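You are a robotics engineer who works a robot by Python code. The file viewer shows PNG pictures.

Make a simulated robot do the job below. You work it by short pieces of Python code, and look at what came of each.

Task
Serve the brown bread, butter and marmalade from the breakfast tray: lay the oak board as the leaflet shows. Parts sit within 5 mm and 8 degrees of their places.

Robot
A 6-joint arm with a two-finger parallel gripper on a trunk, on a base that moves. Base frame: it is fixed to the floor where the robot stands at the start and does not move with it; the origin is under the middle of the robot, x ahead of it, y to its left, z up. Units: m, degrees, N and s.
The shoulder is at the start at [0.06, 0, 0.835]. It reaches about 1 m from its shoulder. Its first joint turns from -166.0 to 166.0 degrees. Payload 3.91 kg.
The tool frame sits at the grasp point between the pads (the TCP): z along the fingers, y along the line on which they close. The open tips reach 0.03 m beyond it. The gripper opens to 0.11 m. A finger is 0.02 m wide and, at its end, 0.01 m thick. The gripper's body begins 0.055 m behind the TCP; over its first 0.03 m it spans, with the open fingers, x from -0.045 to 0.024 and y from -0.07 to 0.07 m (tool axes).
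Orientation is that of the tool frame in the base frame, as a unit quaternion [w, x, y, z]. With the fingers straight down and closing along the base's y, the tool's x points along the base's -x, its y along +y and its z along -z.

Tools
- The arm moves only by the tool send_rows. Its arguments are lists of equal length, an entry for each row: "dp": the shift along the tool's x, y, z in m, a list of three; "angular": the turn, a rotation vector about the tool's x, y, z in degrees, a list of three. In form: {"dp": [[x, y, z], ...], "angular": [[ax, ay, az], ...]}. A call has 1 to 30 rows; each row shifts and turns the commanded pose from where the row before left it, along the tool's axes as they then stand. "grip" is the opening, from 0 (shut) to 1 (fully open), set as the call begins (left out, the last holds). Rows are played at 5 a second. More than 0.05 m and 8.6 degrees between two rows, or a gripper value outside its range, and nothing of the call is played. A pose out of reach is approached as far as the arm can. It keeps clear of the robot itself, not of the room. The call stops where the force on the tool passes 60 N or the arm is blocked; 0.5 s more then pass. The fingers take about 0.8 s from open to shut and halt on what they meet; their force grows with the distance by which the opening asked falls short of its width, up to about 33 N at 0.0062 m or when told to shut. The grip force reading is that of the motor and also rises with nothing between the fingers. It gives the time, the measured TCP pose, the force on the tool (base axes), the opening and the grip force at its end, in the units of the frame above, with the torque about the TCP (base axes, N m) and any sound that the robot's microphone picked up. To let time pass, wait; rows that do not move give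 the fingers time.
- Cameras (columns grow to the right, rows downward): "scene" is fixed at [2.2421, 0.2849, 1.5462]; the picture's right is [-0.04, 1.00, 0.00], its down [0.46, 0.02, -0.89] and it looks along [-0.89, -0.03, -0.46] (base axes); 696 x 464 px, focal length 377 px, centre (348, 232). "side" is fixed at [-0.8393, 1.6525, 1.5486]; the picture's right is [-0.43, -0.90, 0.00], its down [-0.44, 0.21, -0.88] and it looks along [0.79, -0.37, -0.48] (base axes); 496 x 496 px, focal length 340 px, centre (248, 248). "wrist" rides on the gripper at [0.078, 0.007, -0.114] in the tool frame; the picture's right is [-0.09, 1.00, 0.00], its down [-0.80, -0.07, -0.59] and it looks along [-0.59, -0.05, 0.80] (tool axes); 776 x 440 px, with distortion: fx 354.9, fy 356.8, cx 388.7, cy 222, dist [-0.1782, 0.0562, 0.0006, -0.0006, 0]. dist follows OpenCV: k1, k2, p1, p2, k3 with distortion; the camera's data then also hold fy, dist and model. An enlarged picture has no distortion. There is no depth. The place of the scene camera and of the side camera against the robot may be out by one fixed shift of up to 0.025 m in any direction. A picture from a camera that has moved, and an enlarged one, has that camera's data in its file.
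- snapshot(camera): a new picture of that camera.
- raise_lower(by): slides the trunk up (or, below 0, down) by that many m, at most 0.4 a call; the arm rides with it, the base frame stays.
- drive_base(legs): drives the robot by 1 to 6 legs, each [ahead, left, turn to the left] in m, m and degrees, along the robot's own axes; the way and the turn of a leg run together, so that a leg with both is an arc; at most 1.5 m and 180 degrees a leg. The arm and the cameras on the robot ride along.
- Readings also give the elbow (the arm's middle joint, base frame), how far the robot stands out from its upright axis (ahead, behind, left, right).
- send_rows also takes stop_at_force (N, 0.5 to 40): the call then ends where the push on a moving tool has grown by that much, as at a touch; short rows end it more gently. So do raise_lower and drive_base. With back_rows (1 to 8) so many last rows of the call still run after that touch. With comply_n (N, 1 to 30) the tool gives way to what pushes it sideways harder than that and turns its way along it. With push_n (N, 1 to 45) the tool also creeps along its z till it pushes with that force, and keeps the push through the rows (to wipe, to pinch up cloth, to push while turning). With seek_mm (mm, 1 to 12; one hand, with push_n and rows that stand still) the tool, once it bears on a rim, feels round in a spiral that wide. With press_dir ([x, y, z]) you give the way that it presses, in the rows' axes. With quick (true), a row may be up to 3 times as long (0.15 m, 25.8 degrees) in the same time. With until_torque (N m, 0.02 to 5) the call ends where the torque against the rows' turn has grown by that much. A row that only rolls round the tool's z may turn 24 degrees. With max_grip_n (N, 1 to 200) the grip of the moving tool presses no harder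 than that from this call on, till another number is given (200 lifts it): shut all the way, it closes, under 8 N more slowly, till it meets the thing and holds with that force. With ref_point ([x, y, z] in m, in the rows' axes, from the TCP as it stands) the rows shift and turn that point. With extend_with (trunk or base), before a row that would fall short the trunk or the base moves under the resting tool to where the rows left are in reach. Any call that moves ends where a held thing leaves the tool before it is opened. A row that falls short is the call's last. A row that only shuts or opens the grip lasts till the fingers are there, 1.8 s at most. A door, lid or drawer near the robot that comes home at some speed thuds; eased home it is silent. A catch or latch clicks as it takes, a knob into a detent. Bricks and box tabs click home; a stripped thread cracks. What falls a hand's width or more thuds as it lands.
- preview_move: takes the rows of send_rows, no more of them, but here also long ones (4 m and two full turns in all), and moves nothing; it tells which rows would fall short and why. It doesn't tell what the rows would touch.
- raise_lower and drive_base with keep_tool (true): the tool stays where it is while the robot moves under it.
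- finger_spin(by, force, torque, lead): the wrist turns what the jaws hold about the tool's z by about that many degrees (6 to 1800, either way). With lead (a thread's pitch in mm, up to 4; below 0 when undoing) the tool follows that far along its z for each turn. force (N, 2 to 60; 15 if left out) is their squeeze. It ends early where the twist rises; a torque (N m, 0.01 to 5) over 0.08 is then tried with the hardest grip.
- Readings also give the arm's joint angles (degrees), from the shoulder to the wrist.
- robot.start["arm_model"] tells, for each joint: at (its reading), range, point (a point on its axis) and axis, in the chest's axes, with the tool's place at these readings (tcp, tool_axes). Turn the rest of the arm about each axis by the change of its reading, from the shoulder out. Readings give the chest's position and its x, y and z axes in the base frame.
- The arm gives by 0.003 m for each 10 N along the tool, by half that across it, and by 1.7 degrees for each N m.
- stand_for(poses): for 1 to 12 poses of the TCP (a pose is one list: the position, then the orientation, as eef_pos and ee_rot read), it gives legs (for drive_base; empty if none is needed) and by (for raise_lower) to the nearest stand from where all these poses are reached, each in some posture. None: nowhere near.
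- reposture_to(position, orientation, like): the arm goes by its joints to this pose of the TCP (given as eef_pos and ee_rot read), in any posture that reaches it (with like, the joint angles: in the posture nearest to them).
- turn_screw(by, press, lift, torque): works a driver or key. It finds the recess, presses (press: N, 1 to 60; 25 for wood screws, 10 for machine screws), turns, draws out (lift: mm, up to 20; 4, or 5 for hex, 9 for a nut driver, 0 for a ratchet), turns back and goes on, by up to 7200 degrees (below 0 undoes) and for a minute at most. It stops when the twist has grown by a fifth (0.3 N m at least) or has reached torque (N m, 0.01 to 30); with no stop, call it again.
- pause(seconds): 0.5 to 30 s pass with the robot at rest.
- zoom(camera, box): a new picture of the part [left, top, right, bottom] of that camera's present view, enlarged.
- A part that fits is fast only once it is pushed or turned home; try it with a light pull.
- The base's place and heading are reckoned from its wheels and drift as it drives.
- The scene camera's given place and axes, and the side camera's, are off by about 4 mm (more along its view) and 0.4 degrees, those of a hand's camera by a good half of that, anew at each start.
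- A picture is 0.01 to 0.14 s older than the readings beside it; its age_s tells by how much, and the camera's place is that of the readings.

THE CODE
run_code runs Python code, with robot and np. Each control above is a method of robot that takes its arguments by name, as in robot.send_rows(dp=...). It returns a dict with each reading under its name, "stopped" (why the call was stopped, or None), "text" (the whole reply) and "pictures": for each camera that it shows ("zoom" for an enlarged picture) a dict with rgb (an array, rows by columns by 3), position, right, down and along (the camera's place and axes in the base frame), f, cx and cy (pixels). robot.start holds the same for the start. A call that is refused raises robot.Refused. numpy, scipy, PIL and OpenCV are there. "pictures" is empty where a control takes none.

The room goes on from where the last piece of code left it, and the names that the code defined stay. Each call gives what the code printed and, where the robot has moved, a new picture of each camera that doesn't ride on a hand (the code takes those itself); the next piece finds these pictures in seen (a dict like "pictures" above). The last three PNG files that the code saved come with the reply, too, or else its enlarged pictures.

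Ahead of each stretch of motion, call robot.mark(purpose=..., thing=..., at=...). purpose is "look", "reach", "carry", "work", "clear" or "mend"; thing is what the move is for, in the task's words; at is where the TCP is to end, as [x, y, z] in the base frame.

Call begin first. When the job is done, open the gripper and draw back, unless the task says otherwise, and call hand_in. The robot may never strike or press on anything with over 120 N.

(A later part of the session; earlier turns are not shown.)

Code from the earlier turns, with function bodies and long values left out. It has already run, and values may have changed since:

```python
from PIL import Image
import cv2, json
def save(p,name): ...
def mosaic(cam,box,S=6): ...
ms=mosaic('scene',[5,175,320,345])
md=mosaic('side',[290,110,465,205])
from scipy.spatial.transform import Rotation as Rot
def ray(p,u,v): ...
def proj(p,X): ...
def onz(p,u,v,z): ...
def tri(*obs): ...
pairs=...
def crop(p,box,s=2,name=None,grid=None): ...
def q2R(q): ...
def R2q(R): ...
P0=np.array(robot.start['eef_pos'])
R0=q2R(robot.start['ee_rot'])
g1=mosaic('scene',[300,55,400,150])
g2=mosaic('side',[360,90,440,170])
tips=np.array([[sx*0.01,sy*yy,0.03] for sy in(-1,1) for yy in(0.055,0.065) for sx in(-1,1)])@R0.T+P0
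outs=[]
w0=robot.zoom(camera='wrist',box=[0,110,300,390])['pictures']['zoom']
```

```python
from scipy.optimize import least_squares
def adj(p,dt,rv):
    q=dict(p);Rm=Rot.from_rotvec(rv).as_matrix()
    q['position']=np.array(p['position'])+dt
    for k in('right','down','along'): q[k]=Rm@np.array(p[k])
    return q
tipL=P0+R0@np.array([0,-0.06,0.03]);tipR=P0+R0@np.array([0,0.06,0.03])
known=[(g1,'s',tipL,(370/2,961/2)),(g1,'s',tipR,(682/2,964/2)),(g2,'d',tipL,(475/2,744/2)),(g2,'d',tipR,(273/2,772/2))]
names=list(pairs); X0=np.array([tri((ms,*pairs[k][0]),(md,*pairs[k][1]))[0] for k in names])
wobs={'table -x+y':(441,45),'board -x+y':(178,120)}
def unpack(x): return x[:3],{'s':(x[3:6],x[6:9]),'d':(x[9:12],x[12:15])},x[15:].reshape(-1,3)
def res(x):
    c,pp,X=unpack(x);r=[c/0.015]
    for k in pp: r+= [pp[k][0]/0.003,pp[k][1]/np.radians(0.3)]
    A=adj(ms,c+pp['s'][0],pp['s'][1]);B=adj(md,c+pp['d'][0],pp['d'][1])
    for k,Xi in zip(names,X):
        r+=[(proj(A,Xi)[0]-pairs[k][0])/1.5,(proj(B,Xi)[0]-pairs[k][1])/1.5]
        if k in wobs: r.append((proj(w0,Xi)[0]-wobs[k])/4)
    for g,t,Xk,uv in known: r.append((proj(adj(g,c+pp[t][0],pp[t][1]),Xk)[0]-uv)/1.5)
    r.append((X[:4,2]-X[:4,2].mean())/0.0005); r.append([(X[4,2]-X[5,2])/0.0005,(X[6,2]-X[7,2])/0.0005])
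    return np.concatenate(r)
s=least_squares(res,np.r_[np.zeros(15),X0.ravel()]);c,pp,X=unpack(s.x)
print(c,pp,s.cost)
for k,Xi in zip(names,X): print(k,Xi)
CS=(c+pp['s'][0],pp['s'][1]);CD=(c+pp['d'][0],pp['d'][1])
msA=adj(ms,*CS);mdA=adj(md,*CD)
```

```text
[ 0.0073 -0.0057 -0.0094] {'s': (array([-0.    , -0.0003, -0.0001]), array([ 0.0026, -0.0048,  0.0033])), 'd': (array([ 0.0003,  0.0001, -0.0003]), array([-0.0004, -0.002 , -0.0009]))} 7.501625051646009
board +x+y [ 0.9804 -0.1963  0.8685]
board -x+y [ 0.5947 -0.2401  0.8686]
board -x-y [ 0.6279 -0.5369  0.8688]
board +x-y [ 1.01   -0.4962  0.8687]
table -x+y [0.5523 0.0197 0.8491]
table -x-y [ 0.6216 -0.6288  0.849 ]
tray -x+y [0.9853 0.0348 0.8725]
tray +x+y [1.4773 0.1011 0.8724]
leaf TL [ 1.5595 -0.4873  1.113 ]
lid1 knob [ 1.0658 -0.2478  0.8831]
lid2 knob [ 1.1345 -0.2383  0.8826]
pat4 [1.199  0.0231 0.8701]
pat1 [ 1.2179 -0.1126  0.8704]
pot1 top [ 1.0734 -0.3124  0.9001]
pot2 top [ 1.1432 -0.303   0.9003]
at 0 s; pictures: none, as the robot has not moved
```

```python
print(np.degrees(np.arctan2(*(X[0]-X[1])[[1,0]])),np.degrees(np.arctan2(*(X[3]-X[2])[[1,0]])),np.degrees(np.arctan2(*(X[7]-X[6])[[1,0]])),np.degrees(np.arctan2(*(X[4]-X[5])[[1,0]]))-90)
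e=onz(msA,1762,968,0.849); print('table corner',e,np.degrees(np.arctan2(*(e-X[4])[[1,0]])))
TH=np.radians(6.2);O=np.array([0.5523,0.0197,0.0])
def Rz(a): return Rot.from_euler('z',a).as_matrix()
def B2W(p): return np.array(p)@Rz(TH).T+O
def W2B(p): return (np.array(p)-O)@Rz(TH)
def ortho(p,ur,vr,z,ppm=3000,name=None,grid=0.02,tf=None,marks=()):
    # view as from the aisle: u grows to the LEFT, v grows downward
    tf=tf or B2W
    W=int((ur[1]-ur[0])*ppm);H=int((vr[1]-vr[0])*ppm)
    uu,vv=np.meshgrid(ur[1]-(np.arange(W)+.5)/ppm,vr[0]+(np.arange(H)+.5)/ppm)
    Pw=tf(np.stack([uu.ravel(),vv.ravel(),np.full(uu.size,z)],-1))
    uv=proj(p,Pw).reshape(H,W,2).astype(np.float32)-0.5
    im=cv2.remap(p['rgb'],uv[...,0],uv[...,1],cv2.INTER_CUBIC)
    if grid:
        ov=im.copy()
        for u in np.arange(np.ceil(ur[0]/grid)*grid,ur[1],grid):
            x=int((ur[1]-u)*ppm);cv2.line(ov,(x,0),(x,H),(0,255,255),1);cv2.putText(im,'%d'%round(u*1000),(x-12,12),0,0.4,(0,255,255),1);cv2.putText(ov,'%d'%round(u*1000),(x-12,12),0,0.4,(0,255,255),1)
        for v in np.arange(np.ceil(vr[0]/grid)*grid,vr[1],grid):
            y=int((v-vr[0])*ppm);cv2.line(ov,(0,y),(W,y),(0,255,255),1);cv2.putText(im,'%d'%round(v*1000),(0,y-2),0,0.4,(0,255,255),1);cv2.putText(ov,'%d'%round(v*1000),(0,y-2),0,0.4,(0,255,255),1)
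        im=cv2.addWeighted(im,0.7,ov,0.3,0)
    for m in marks:
        pts=np.array([[(ur[1]-a[0])*ppm-.5,(a[1]-vr[0])*ppm-.5] for a in m])
        cv2.polylines(im,[np.round(pts*16).astype(np.int32)],True,(255,0,255),1,cv2.LINE_AA,4)
    if name: Image.fromarray(im).save(name)
    return im
ortho(msA,(0.41,0.96),(-0.46,0.0),0.8705,name='a.png');ortho(msA,(0,0.42),(-0.58,-0.24),0.8687,name='b.png');
print(W2B(X))
```

```text
6.47213515555238 6.078571746664667 7.675688486896753 6.0936503457888875
table corner [1.5261 0.124  0.849 ] 6.113754445837357
[[ 0.4023 -0.261   0.8685]
 [ 0.0141 -0.2629  0.8686]
 [ 0.015  -0.5615  0.8688]
 [ 0.3993 -0.5623  0.8687]
 [ 0.     -0.      0.8491]
 [-0.0012 -0.6522  0.849 ]
 [ 0.4321 -0.0317  0.8725]
 [ 0.9283 -0.0189  0.8724]
 [ 0.9465 -0.6128  1.113 ]
 [ 0.4817 -0.3214  0.8831]
 [ 0.551  -0.3193  0.8826]
 [ 0.6433 -0.0664  0.8701]
 [ 0.6474 -0.2035  0.8704]
 [ 0.4822 -0.3864  0.9001]
 [ 0.5526 -0.3846  0.9003]]
at 0 s; pictures: a.png, b.png
```

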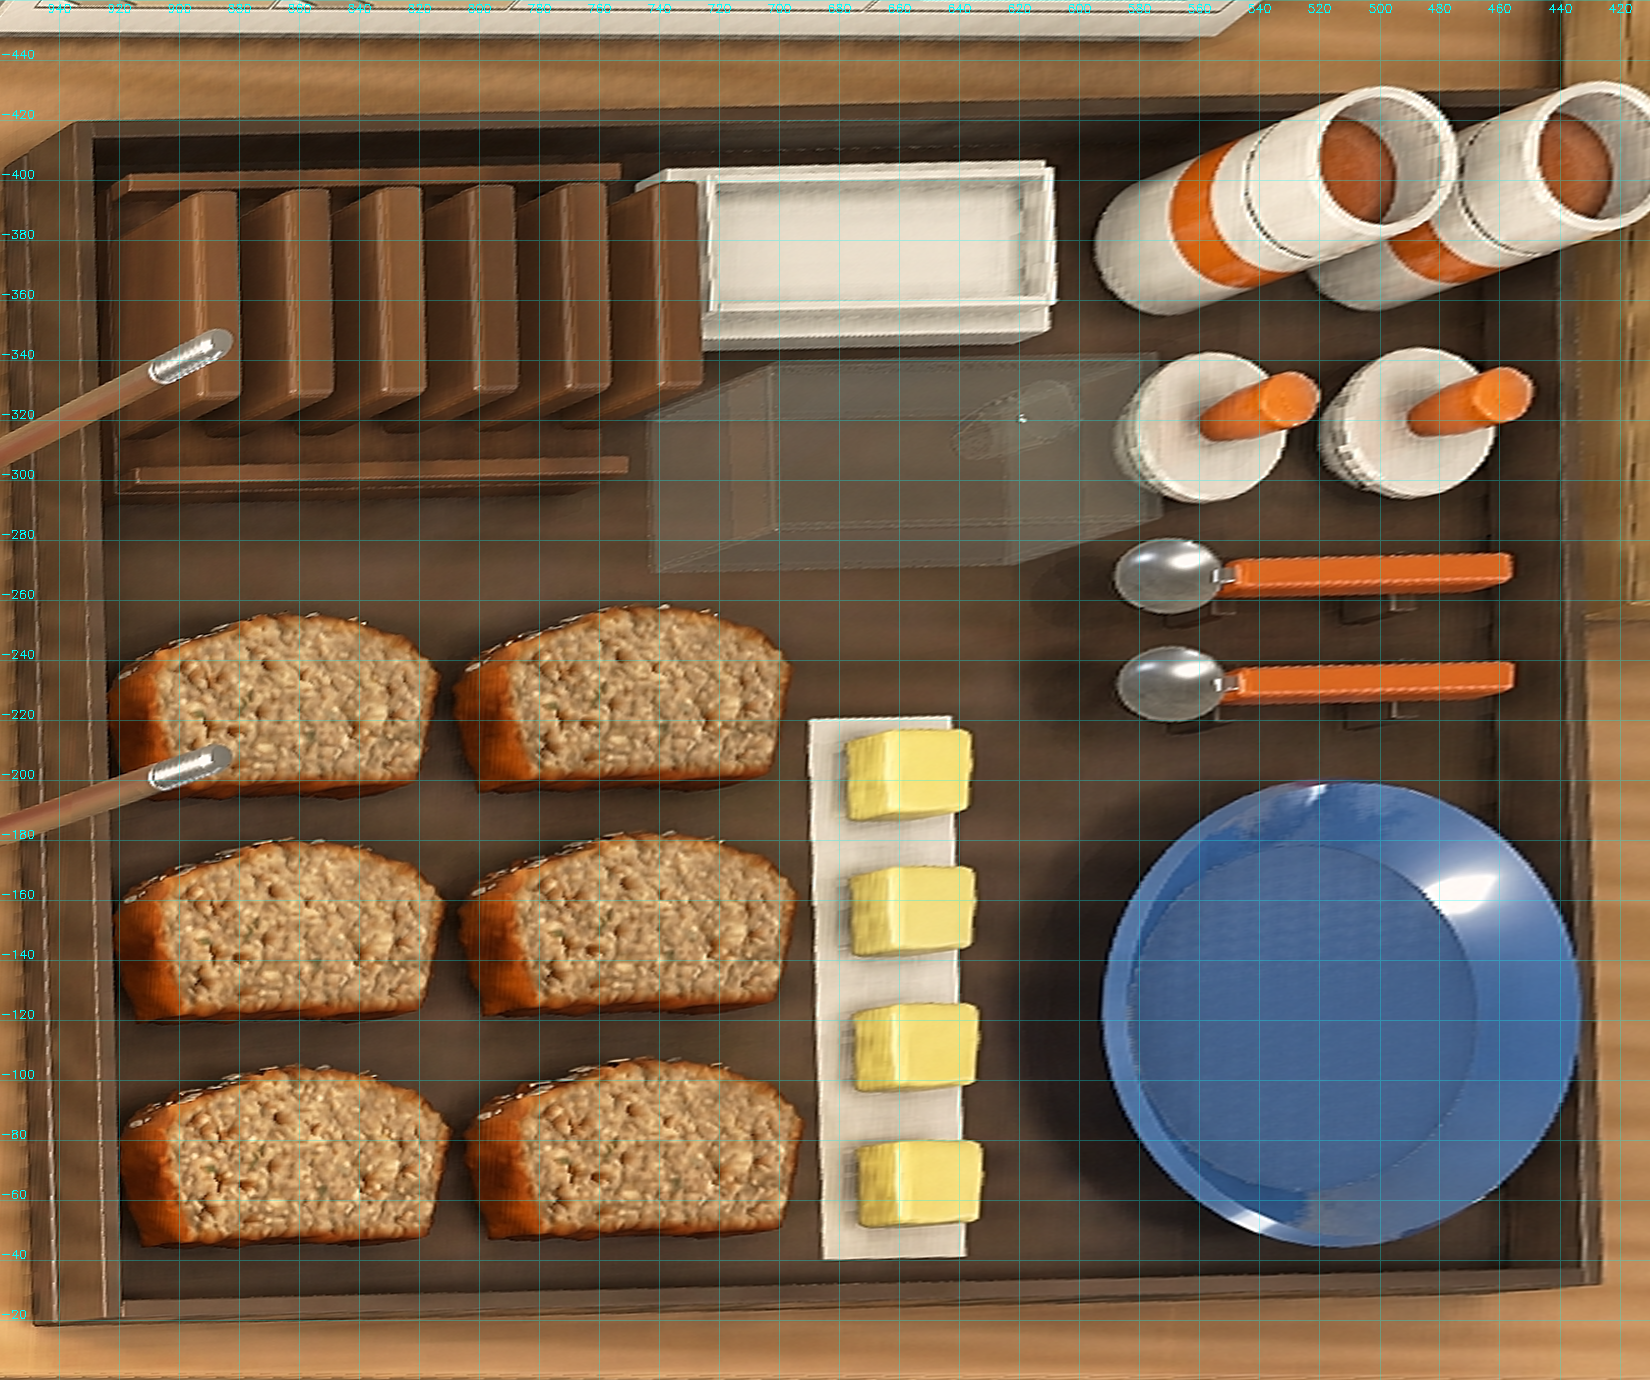

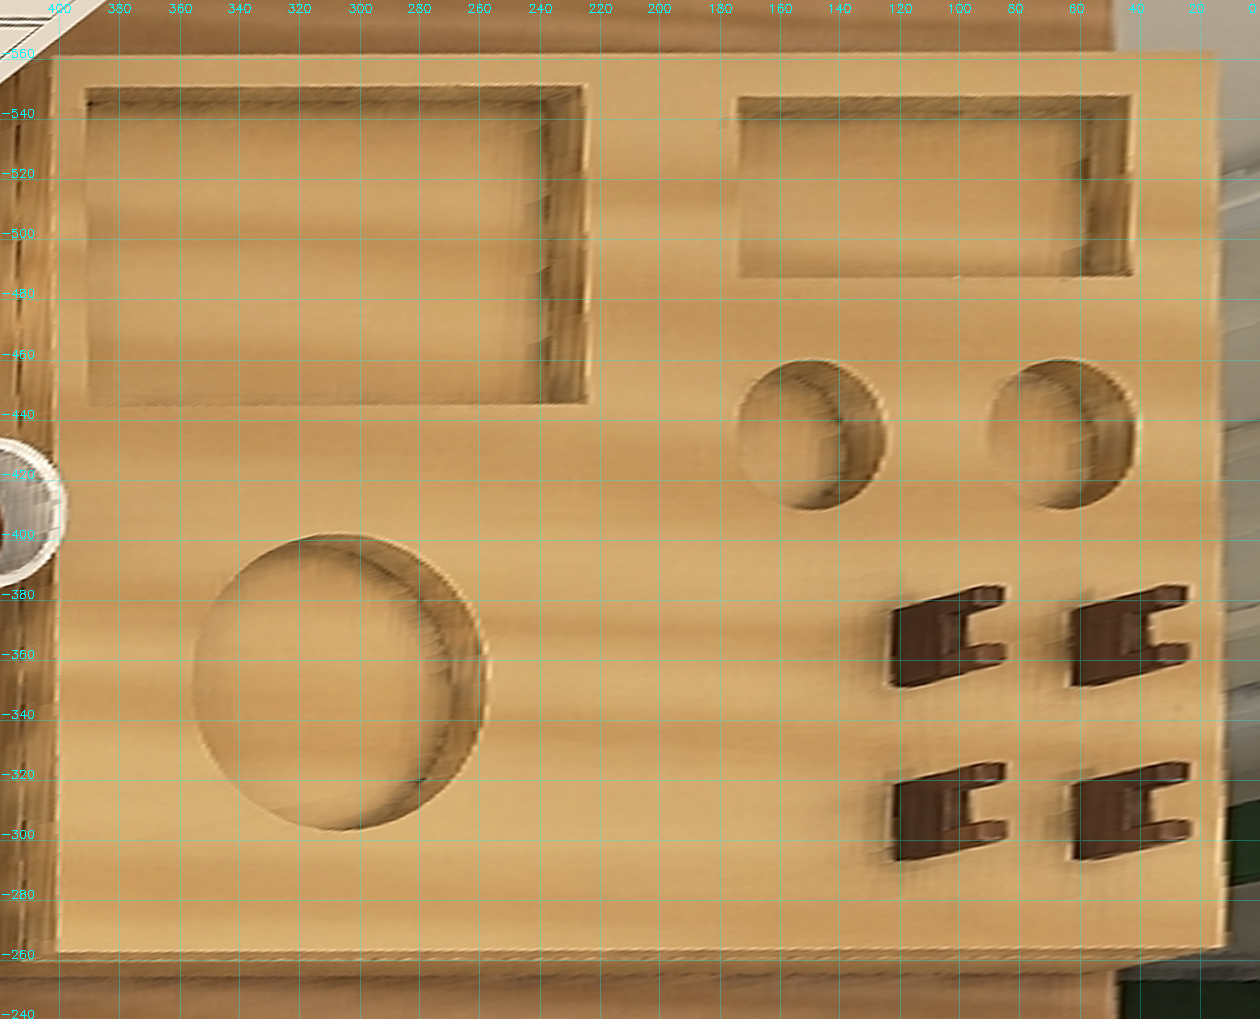

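```python
m2=adj(mosaic('side',[280,160,496,400],S=5),*CD); save(m2,'a.png')
m3=adj(mosaic('scene',[270,170,380,400],S=5),*CS); save(m3,'b.png')
```

```text
at 0 s; pictures: a.png, b.png
```

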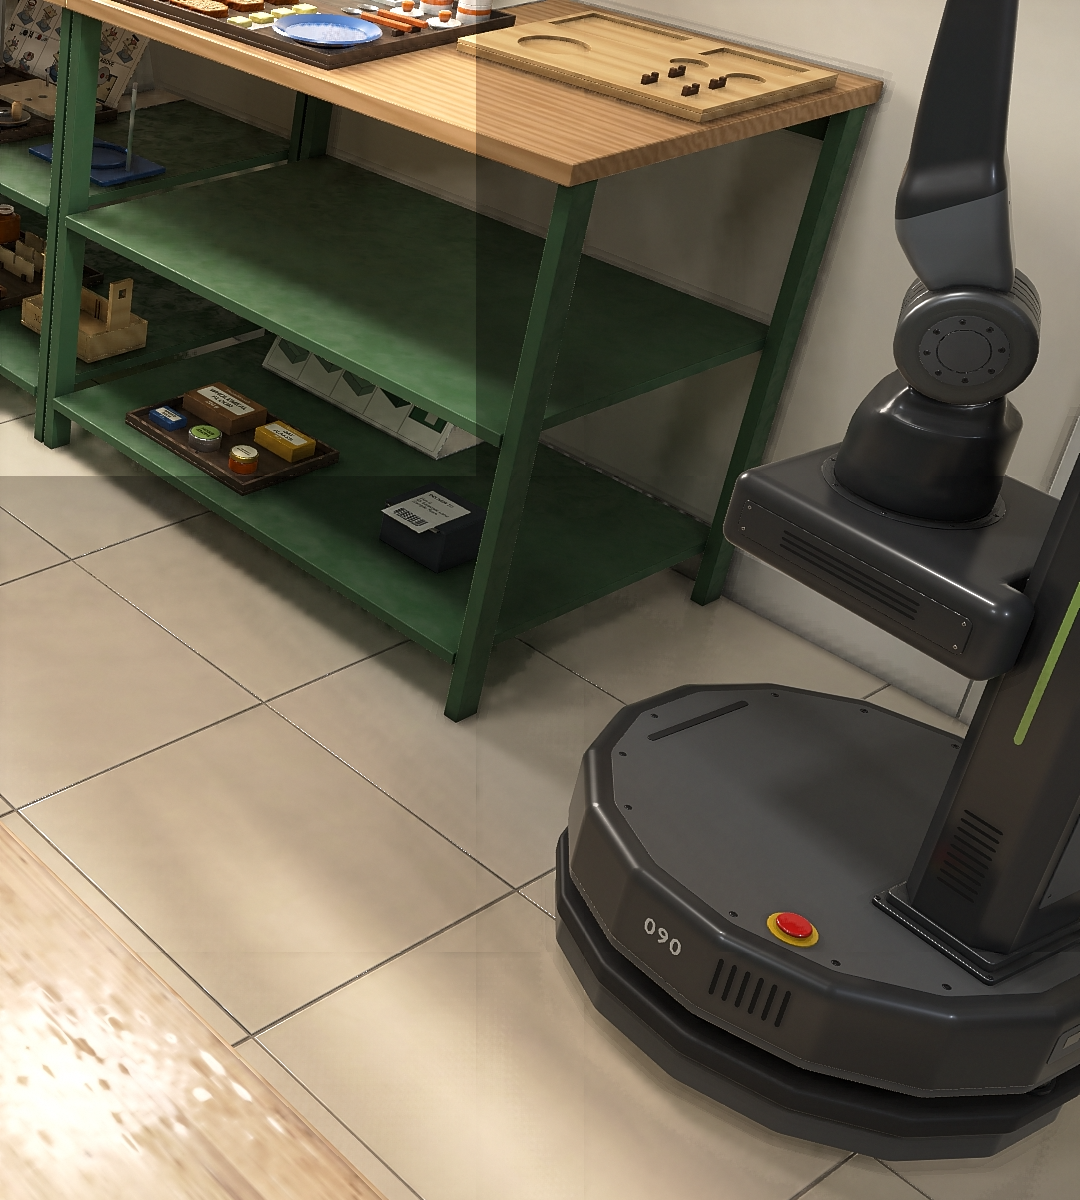

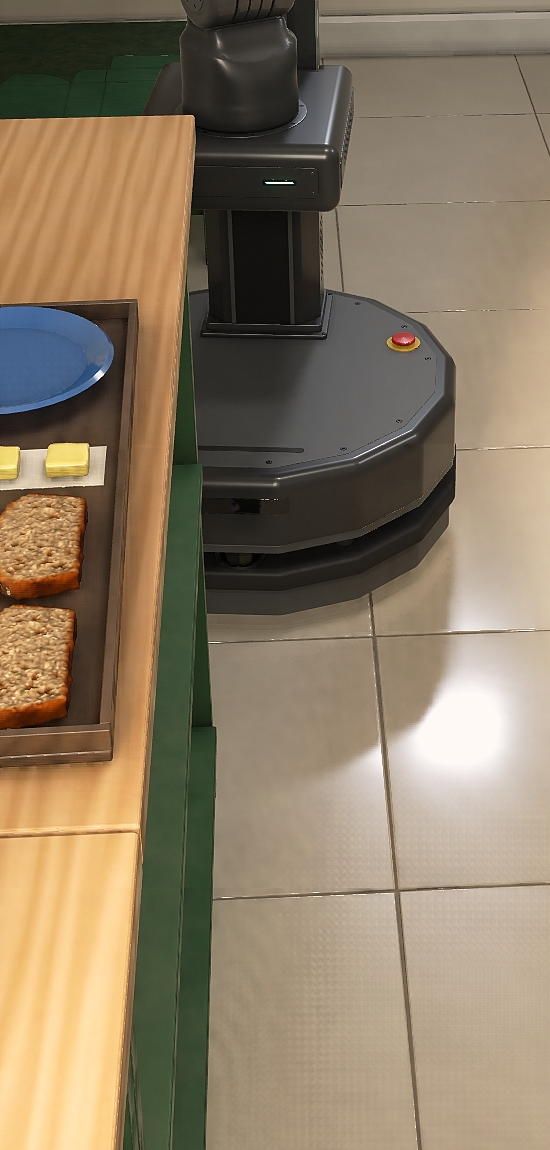

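```python
print('leg foot',W2B(onz(m2,457,722,0)),W2B(onz(m2,444,714,0)),W2B(onz(m2,52,448,0)))
for a,b in(((216,727),(453,654)),((201,464),(499,437))):
    Xs,r=tri((m3,*a),(m2,*b));print('shelf',W2B(Xs),r)
print('platform',tri((m3,332,148),(m2,742,478)))
AM=robot.start['arm_model']
IDX=[0,1,3,4,5,6]
AP=np.array(AM['point'])[IDX];AA=np.array(AM['axis'])[IDX];AA/=np.linalg.norm(AA,axis=1)[:,None]
AT=np.array(AM['at'])[IDX];RNG=np.array(AM['range'])[IDX]
TCP0=np.array(AM['tcp']);TA0=Rot.from_matrix(np.array(AM['tool_axes']).T).as_matrix()
def fk(q,full=False):
    Rm=np.eye(3);t=np.zeros(3);pts=[]
    for i in range(6):
        pts.append(Rm@AP[i]+t)
        Ri=Rot.from_rotvec(AA[i]*np.radians(q[i]-AT[i])).as_matrix()
        t=t+Rm@(AP[i]-Ri@AP[i]);Rm=Rm@Ri
    return (Rm@TCP0+t,Rm@TA0,pts) if full else (Rm@TCP0+t,Rm@TA0)
def ik(p,Rm,q0):
    def f(q):
        a,b=fk(q);return np.r_[(a-p)*1000,np.degrees(Rot.from_matrix(b@Rm.T).as_rotvec())*3]
    s=least_squares(f,np.clip(q0,RNG[:,0]+.01,RNG[:,1]-.01),bounds=(RNG[:,0],RNG[:,1]));return s.x,np.linalg.norm(s.fun)
def Rx(a): return Rot.from_euler('x',a,degrees=True).as_matrix()
def Ry(a): return Rot.from_euler('y',a,degrees=True).as_matrix()
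def RZ(a): return Rot.from_euler('z',a,degrees=True).as_matrix()
# tool straight down in bench axes: camera (tool x) to the aisle (+v), closing along u
DOWN=np.array([[0,1,0],[1,0,0],[0,0,-1.]]).T
def test(us,vs,zs,poses):
    Rc=RZ(-90);c=np.array([us,vs,zs])
    for n,(tip,Rm) in poses.items():
        p=np.array(tip)-0.03*Rm[:,2]
        q,e=ik(Rc.T@(p-c),Rc.T@Rm,[0,50,70,0,60,0]);print('%-14s'%n,np.round(q),round(e,1))
PA={'rack':((0.84,-0.352,0.87),DOWN),'rack+':((0.84,-0.352,0.97),DOWN),'rack place':((0.307,-0.498,0.88),DOWN),'rack place+':((0.307,-0.498,0.96),DOWN),
'sl far':((0.86,-0.235,0.865),Rx(45)@DOWN),'sl near':((0.745,-0.085,0.865),Rx(45)@DOWN),
'slot1':((0.368,-0.498,0.905),RZ(90)@Rx(-45)@DOWN),'slot5':((0.247,-0.498,0.905),RZ(90)@Rx(-45)@DOWN),'slot5+':((0.247,-0.498,0.97),RZ(90)@Rx(-45)@DOWN)}
print(Rx(45)@DOWN, RZ(90)@Rx(-45)@DOWN)
test(0.385,0.285,1.09,PA)
```

```text
leg foot [ 0.0055 -0.0202  0.    ] [ 0.0282 -0.0188  0.    ] [ 0.9628 -0.0263  0.    ]
shelf [ 0.027  -0.0084  0.1115] [0.1, 0.1]
shelf [ 0.0255 -0.0088  0.4641] [1.5, 1.5]
platform (array([0.1604, 0.1266, 0.6488]), [3.3, 3.3])
[[ 0.      1.      0.    ]
 [ 0.7071  0.      0.7071]
 [ 0.7071  0.     -0.7071]] [[-0.7071  0.      0.7071]
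 [ 0.      1.     -0.    ]
 [-0.7071  0.     -0.7071]]
rack           [-43.  75.  32.   0.  74.  43.] 0.0
rack+          [-43.  68.  28.   0.  83.  43.] 0.0
rack place     [ 1. 72. 34. -0. 73. -1.] 0.0
rack place+    [ 1. 67. 32. -0. 81. -1.] 0.0
sl far         [-41.  88.   8.  31. 115.  47.] 6.3
sl near        [-43.  64.  65.  29.  88.  32.] 0.0
slot1          [  11.   78.   23.   44.   90. -105.] 0.0
slot5          [  19.   86.    5.   43.  103. -105.] 0.0
slot5+         [  19.   81.    5.   44.  107. -101.] 0.0
at 0 s; pictures: none, as the robot has not moved
```

```python
print(max((np.linalg.norm(fk([0,60,e,0,0,0],True)[2][4]-AP[1]),e) for e in range(-20,40)), [(e,round(np.linalg.norm(fk([0,60,e,0,0,0],True)[2][4]-AP[1]),4)) for e in (2,10,20,30,40)])
for us in (0.36,0.40):
  for al in (35,40):
    print('---',us,al)
    P={}
    for n,(u,v) in {'B3':(0.86,-0.235),'B2':(0.862,-0.16),'B1':(0.86,-0.085),'A3':(0.745,-0.238),'A2':(0.745,-0.16)}.items():
        P[n]=((u,v,0.865),Rx(al)@DOWN);P[n+'+']=((u-0.02,v,0.91),Rx(al)@DOWN)
    for n,u in {'s1':0.368,'s3':0.307,'s5':0.247}.items():
        P[n]=((u,-0.498,0.905),RZ(90)@Rx(al-90)@DOWN);P[n+'+']=((u,-0.498,0.95),RZ(90)@Rx(al-90)@DOWN)
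    test(us,0.29,1.10,P)
```

```text
(np.float64(0.7989386483093291), -15) [(2, np.float64(0.7908)), (10, np.float64(0.781)), (20, np.float64(0.7635)), (30, np.float64(0.7403)), (40, np.float64(0.7115))]
--- 0.36 35
B3             [-44.  88.   7.  25. 110.  47.] 0.0
B3+            [-43.  81.  15.  25. 109.  46.] 0.0
B2             [-48.  77.  31.  26.  96.  45.] 0.0
B2+            [-47.  71.  36.  25.  97.  45.] 0.0
B1             [-53.  70.  47.  27.  86.  45.] 0.0
B1+            [-52.  65.  51.  27.  88.  45.] 0.0
A3             [-37.  76.  36.  21.  97.  35.] 0.0
A3+            [-36.  70.  39.  20.  99.  34.] 0.0
A2             [-42.  68.  53.  22.  87.  35.] 0.0
A2+            [-40.  63.  57.  22.  89.  34.] 0.0
s1             [  11.   82.   20.   53.   92. -106.] 0.0
s1+            [  11.   78.   21.   54.   94. -104.] 0.0
s3             [  16.   85.   13.   53.   98. -105.] 0.0
s3+            [  16.   81.   14.   53.  100. -103.] 0.0
s5             [  20.   90.    2.   53.  105. -103.] 1.5
s5+            [  20.   86.    2.   54.  107. -100.] 0.1
--- 0.36 40
B3             [-43.  91.   2.  29. 115.  49.] 4.1
B3+            [-42.  84.   9.  28. 115.  48.] 1.7
B2             [-47.  80.  27.  29. 102.  46.] 0.0
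B2+            [-46.  74.  32.  28. 102.  45.] 0.0
B1             [-52.  73.  44.  30.  91.  45.] 0.0
B1+            [-51.  67.  48.  30.  93.  45.] 0.0
A3             [-37.  79.  30.  23. 104.  35.] 0.0
A3+            [-35.  73.  35.  23. 105.  35.] 0.0
A2             [-41.  70.  49.  25.  92.  34.] 0.0
A2+            [-39.  65.  53.  24.  95.  34.] 0.0
s1             [  10.   80.   22.   49.   90. -105.] 0.0
s1+            [  10.   76.   22.   49.   92. -103.] 0.0
s3             [  14.   83.   15.   48.   96. -105.] 0.0
s3+            [  14.   79.   16.   48.   98. -103.] 0.0
s5             [  19.   88.    4.   48.  103. -104.] 0.0
s5+            [  19.   84.    5.   49.  105. -102.] 0.0
--- 0.4 35
B3             [-42.  82.  20.  23. 104.  42.] 0.0
B3+            [-41.  76.  26.  23. 105.  41.] 0.0
B2             [-46.  73.  40.  24.  92.  42.] 0.0
B2+            [-45.  68.  44.  24.  94.  41.] 0.0
B1             [-51.  67.  55.  27.  83.  42.] 0.0
B1+            [-50.  62.  58.  26.  85.  42.] 0.0
A3             [-35.  73.  42.  19.  95.  31.] 0.0
A3+            [-34.  68.  45.  19.  97.  31.] 0.0
A2             [-39.  66.  59.  21.  84.  31.] 0.0
A2+            [-37.  60.  62.  20.  87.  31.] 0.0
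s1             [  14.   84.   15.   53.   96. -106.] 0.0
s1+            [  14.   80.   16.   53.   98. -103.] 0.0
s3             [  18.   88.    5.   53.  103. -104.] 0.0
s3+            [  19.   84.    7.   53.  105. -102.] 0.0
s5             [  23.   90.    2.   52.  104. -105.] 12.2
s5+            [  23.   86.    2.   53.  107. -102.] 10.8
--- 0.4 40
B3             [-41.  86.  14.  27. 111.  44.] 0.0
B3+            [-40.  80.  20.  26. 111.  43.] 0.0
B2             [-45.  76.  36.  27.  98.  42.] 0.0
B2+            [-44.  70.  40.  27.  99.  41.] 0.0
B1             [-50.  69.  51.  29.  88.  41.] 0.0
B1+            [-48.  64.  55.  29.  90.  41.] 0.0
A3             [-34.  76.  37.  21. 101.  32.] 0.0
A3+            [-33.  71.  41.  21. 103.  31.] 0.0
A2             [-38.  68.  55.  23.  90.  31.] 0.0
A2+            [-36.  63.  58.  22.  93.  31.] 0.0
s1             [  13.   82.   18.   48.   94. -105.] 0.0
s1+            [  13.   78.   18.   49.   96. -103.] 0.0
s3             [  17.   86.    9.   48.  100. -105.] 0.0
s3+            [  17.   82.    9.   48.  102. -102.] 0.0
s5             [  21.   89.    2.   48.  104. -105.] 7.9
s5+            [  21.   85.    2.   48.  106. -102.] 7.2
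at 0 s; pictures: none, as the robot has not moved
```

```python
def leg_to(cur,tgt):
    th=np.radians(tgt[2]-cur[2]);d=(RZ(-cur[2])@np.array([tgt[0]-cur[0],tgt[1]-cur[1],0]))
    if abs(th)>1e-4: d=Rz(-th/2)@d/(np.sin(th/2)/(th/2))
    return [float(d[0]),float(d[1]),float(np.degrees(th))]
def show(r,keys=('stopped','t','eef_pos','ee_rot','ft_force','finger_gap','grip_force','joint angles','robot x, y, heading','chest position')):
    print({k:r.get(k) for k in keys})
tg=B2W([0.295,0.337,0]);leg=leg_to(robot.start['robot x, y, heading'],[tg[0],tg[1],-83.8]);print(leg)
robot.mark(purpose='reach',thing='bread rack',at=[float(a) for a in B2W([0.48,-0.15,1.41])])
r=robot.raise_lower(by=0.262);show(r)
r=robot.drive_base(legs=[leg]);print(r['text'])
w=robot.snapshot(camera='wrist')['pictures']['wrist'];save(w,'a.png')
print(W2B([*r['robot x, y, heading'][:2],0]))
```

```text
[0.37610685612064376, 0.9035315059204034, -83.89999999999999]
{'stopped': None, 't': 3.8, 'eef_pos': [0.4851, 0.1868, 1.4048], 'ee_rot': [-0.002, 0.0, 1.0, -0.001], 'ft_force': [-0.1, 0.7, 0.0], 'finger_gap': 0.1102, 'grip_force': 0.0, 'joint angles': [-31.7, 20.9, 0.0, 46.1, 0.0, 113.0, 31.7], 'robot x, y, heading': [0.003, 0.0012, 0.1], 'chest position': [0.0008, 0.0011, 1.0975]}
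t: 8.9
eef_pos: [1.0122, -0.12, 1.4073]
ee_rot: [0.0, 0.686, 0.727, -0.001]
ft_force: [-0.3, 0.4, -0.1]
ft_torque: [0.01, 0.0, 0.06]
finger_gap: 0.1102
grip_force: 0.1
joint angles: [-31.7, 20.9, 0.0, 46.0, 0.0, 113.1, 31.7]
elbow: [0.8633, 0.2045, 1.5176]
trunk travel left (down, up): [-0.513, 0.027]
robot x, y, heading: [0.7978, 0.3507, -86.7]
stands out: [0.533, 0.28, 0.294, 0.28]
chest position: [0.7984, 0.3501, 1.0982]
chest axes: [[0.0594, -0.9982, -0.0004], [0.9982, 0.0594, -0.0003], [0.0003, -0.0004, 1.0]]
cut short: leg 1
[0.2798 0.3026 0.    ]
at 9 s; pictures: scene, side, a.png
```

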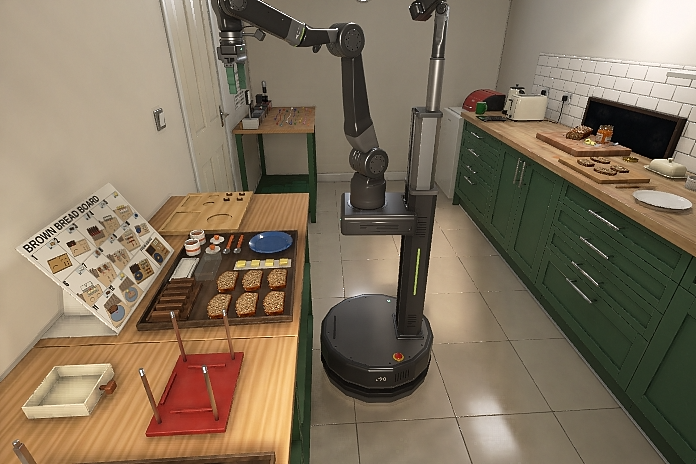

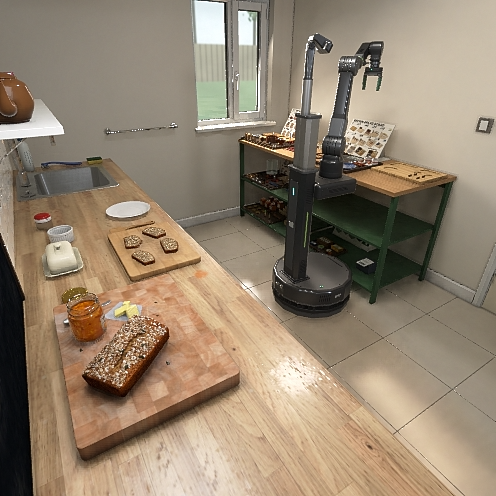

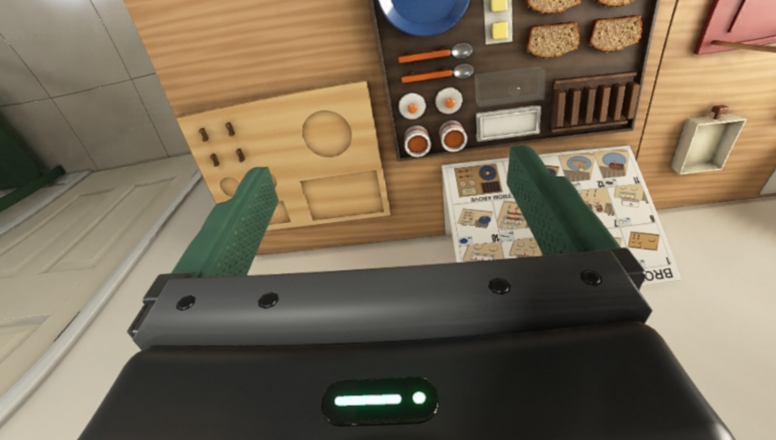

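```python
print(r['stopped'])
def wz(box):
    return robot.zoom(camera='wrist',box=box)['pictures']['zoom']
V0=[wz([170,50,430,230]),wz([360,0,660,170])]
for z,n in zip(V0,'ab'): save(z,n+'.png'); print({a:b for a,b in z.items() if a!='rgb'})
m3=adj(mosaic('scene',[285,270,440,410],S=5),*CS); save(m3,'c.png')
```

```text
None
{'position': array([ 1.0141, -0.0432,  1.5214]), 'right': array([ 0.9996, -0.0278, -0.0014]), 'down': array([-0.0215, -0.8047,  0.5933]), 'along': array([-0.0176, -0.5931, -0.805 ]), 'f': 787.9, 'cx': 610.3, 'cy': 423.8, 'age_s': 0.047}
{'position': array([ 1.0141, -0.0432,  1.5214]), 'right': array([ 0.9996, -0.0278, -0.0014]), 'down': array([-0.0215, -0.8047,  0.5933]), 'along': array([-0.0176, -0.5931, -0.805 ]), 'f': 766.6, 'cx': 80.4, 'cy': 554.6, 'age_s': 0.047}
at 9 s; pictures: a.png, b.png, c.png
```

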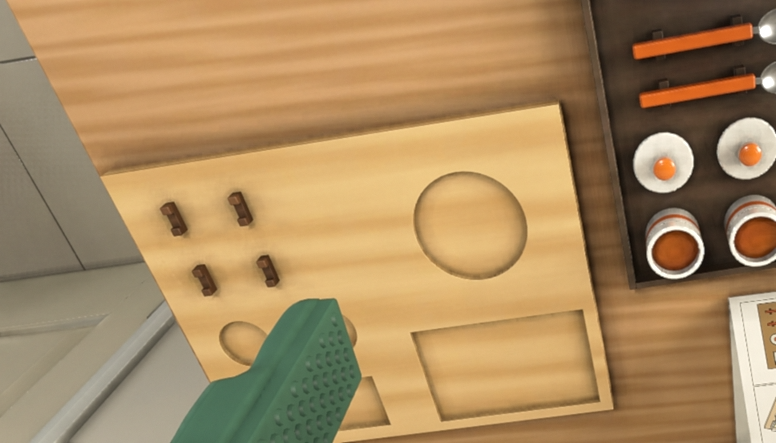

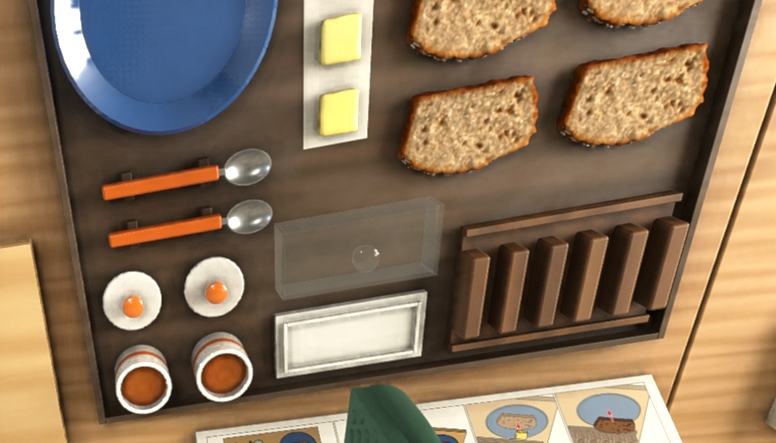

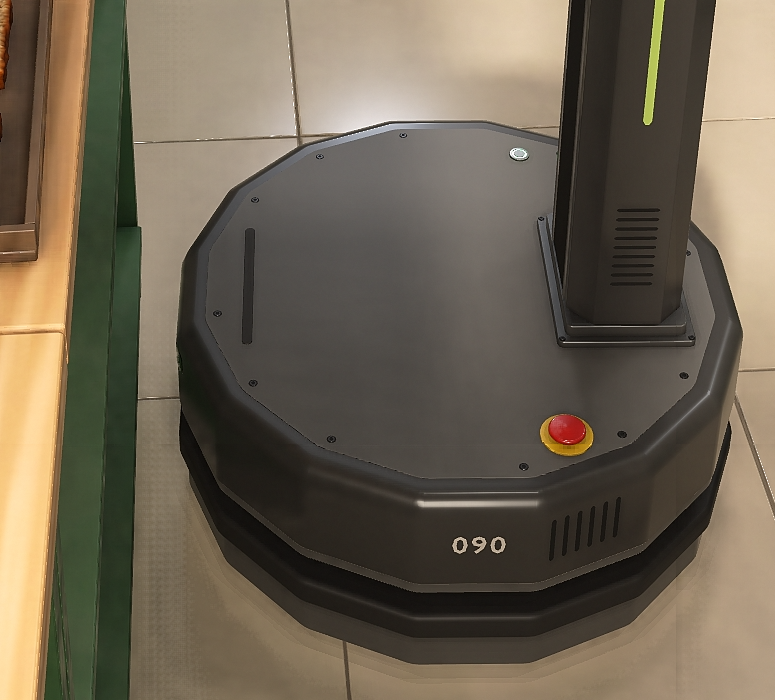

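```python
obs=[((101,176),(0.014,-0.264)),((559,104),(0.401,-0.263)),((613,410),(0.401,-0.562)),((412,333),(0.224,-0.445)),((583,310),(0.391,-0.445)),((599,402),(0.391,-0.551)),((441,421),(0.224,-0.551))]
def fitB(z=None):
    def f(x):
        zz=x[3] if z is None else z
        return np.concatenate([proj(V0[0],Rz(x[2])@np.array([b[0],b[1],zz])+[x[0],x[1],0])[0]-a for a,b in obs])
    s=least_squares(f,[O[0],O[1],TH,0.869]);return s.x,s.fun
for z in(None,0.8687):
    x,f=fitB(z);print(x,np.degrees(x[2]),f)
    print('robot in bench',(np.array([0.7978,0.3507,0])-[x[0],x[1],0])@Rz(x[2]),-86.7-np.degrees(x[2]))
```

```text
[0.5386 0.0059 0.1176 0.8709] 6.736281280477892 [ 0.9529 -0.0493 -0.4904  0.5901 -0.3281  0.0074 -2.4002 -0.9235  0.9235 -0.6094  2.2646  0.3471 -0.9294  0.6088]
robot in bench [0.2979 0.312  0.    ] -93.4362812804779
[0.5383 0.0051 0.1172 0.869 ] 6.715916959704795 [ 2.2109  0.0794 -0.7661  1.1608 -0.8038 -0.4193 -2.2542 -1.2009  0.5387 -0.7651  1.8223 -0.0636 -0.9164  0.104 ]
robot in bench [0.2982 0.3129 0.    ] -93.4159169597048
at 9 s; pictures: none, as the robot has not moved
```

```python
r=robot.drive_base(legs=[[0.027,0,0]]);print(r['text'])
V1=[wz([170,30,430,210]),wz([360,0,660,170])]
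for z,n in zip(V1,'ab'): save(z,n+'.png')
```

```text
t: 10.2
eef_pos: [1.014, -0.1487, 1.4065]
ee_rot: [-0.001, 0.686, 0.727, -0.001]
ft_force: [-0.8, 0.0, -0.8]
ft_torque: [0.03, 0.01, 0.0]
finger_gap: 0.1102
grip_force: 0.1
joint angles: [-31.7, 20.9, 0.0, 46.0, 0.0, 113.1, 31.7]
elbow: [0.8642, 0.1755, 1.5178]
trunk travel left (down, up): [-0.513, 0.027]
robot x, y, heading: [0.7994, 0.3254, -86.4]
stands out: [0.534, 0.28, 0.295, 0.28]
chest position: [0.8, 0.3231, 1.0971]
chest axes: [[0.0593, -0.9982, -0.0009], [0.9982, 0.0593, -0.0007], [0.0007, -0.0009, 1.0]]
at 10 s; pictures: scene, side, a.png, b.png
```

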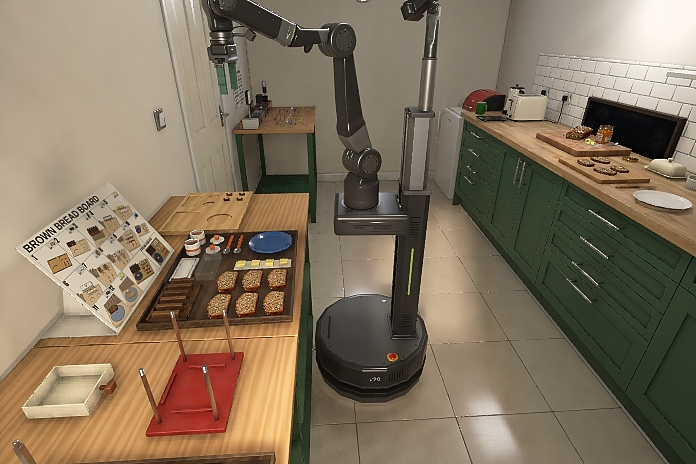

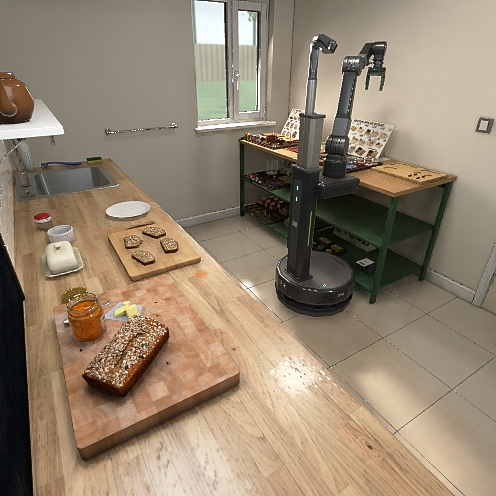

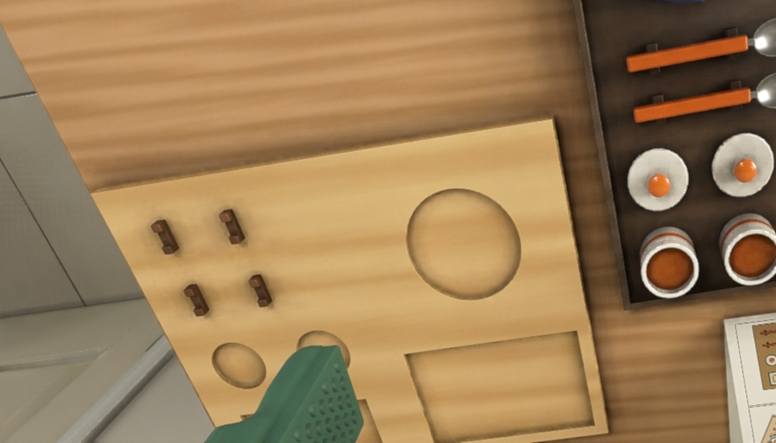

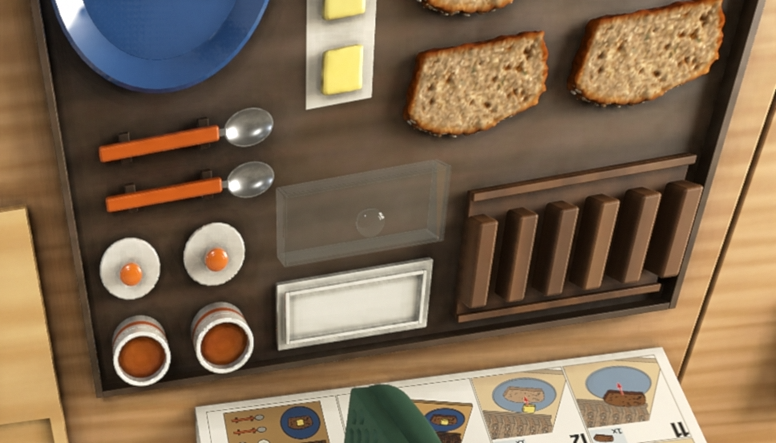

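```python
import pickle
def wmosaic(xr=(-1.0,1.0),yr=(-0.68,0.16),S=4):
    F=355.*S
    W=int((xr[1]-xr[0])*F);H=int((yr[1]-yr[0])*F);cx=-xr[0]*F;cy=-yr[0]*F
    out=np.zeros((H,W,3),np.float32);wt=np.zeros((H,W),np.float32)
    wi=robot.start['pictures']['wrist'];k1,k2=wi['dist'][:2]
    def dpx(x,y):
        r2=x*x+y*y;s=1+k1*r2+k2*r2*r2;return wi['cx']+wi['f']*x*s,wi['cy']+wi['fy']*y*s
    g=np.array([dpx(x,y) for x in np.linspace(*xr,9) for y in np.linspace(*yr,9)])
    l,t=np.maximum(g.min(0),0);rr,b=np.minimum(g.max(0),[776,440])
    w,h=776/S*0.92,440/S*0.92
    nx=max(1,int(np.ceil((rr-l-10)/(w-10))));ny=max(1,int(np.ceil((b-t-10)/(h-10))))
    for y0 in (np.linspace(t,b-h,ny) if ny>1 else [np.clip((t+b-h)/2,0,440-h)]):
        for x0 in (np.linspace(l,rr-w,nx) if nx>1 else [np.clip((l+rr-w)/2,0,776-w)]):
            z=wz([float(x0),float(y0),float(x0+w),float(y0+h)])
            s=F/z['f'];M=np.array([[s,0,cx-z['cx']*s+.5*s-.5],[0,s,cy-z['cy']*s+.5*s-.5]])
            hh,ww=z['rgb'].shape[:2]
            m=np.minimum.outer(np.minimum(np.arange(hh)+1,hh-np.arange(hh)),np.minimum(np.arange(ww)+1,ww-np.arange(ww))).astype(np.float32).clip(0,30)
            m=cv2.warpAffine(m,M,(W,H));out+=cv2.warpAffine(z['rgb'],M,(W,H),flags=cv2.INTER_CUBIC,borderMode=cv2.BORDER_REPLICATE)*m[...,None];wt+=m
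    rgb=(out/np.maximum(wt,1e-6)[...,None]).clip(0,255).astype(np.uint8)
    return dict(rgb=rgb,position=np.array(z['position']),right=np.array(z['right']),down=np.array(z['down']),along=np.array(z['along']),f=F,cx=cx,cy=cy)
VIEWS={}
def view(name,r,**k):
    m=wmosaic(**k);m['P']=np.array(r['eef_pos']);m['R']=q2R(r['ee_rot']);m['gap']=r['finger_gap'];m['q']=r['joint angles'];VIEWS[name]=m;return m
import time;t0=time.time()
v=view('top',r);print(time.time()-t0,v['rgb'].shape)
Image.fromarray(v['rgb']).resize((v['rgb'].shape[1]*2//3,v['rgb'].shape[0]*2//3),Image.LANCZOS).save('a.png')
print('cam in tool',v['R'].T@(v['position']-v['P']),v['R'].T@v['right'],v['R'].T@v['down'],v['R'].T@v['along'])
wi=robot.start['pictures']['wrist'];print(R0.T@(wi['position']-P0),R0.T@wi['right'],R0.T@wi['down'],R0.T@wi['along'])
crop(v,[560,680,1060,1190],2,'b.png',50);crop(v,[1850,600,2400,1110],2,'c.png',50)
```

```text
22.278950929641724 (1192, 2840, 3)
cam in tool [ 0.0765  0.0066 -0.114 ] [-0.088   0.9962 -0.0008] [-0.802  -0.0714 -0.593 ] [-0.5907 -0.0516  0.8052]
[ 0.0777  0.0059 -0.1136] [-0.0867  0.9962  0.0017] [-0.8007 -0.0687 -0.5951] [-0.5927 -0.053   0.8036]
at 10 s; pictures: a.png, b.png, c.png
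```

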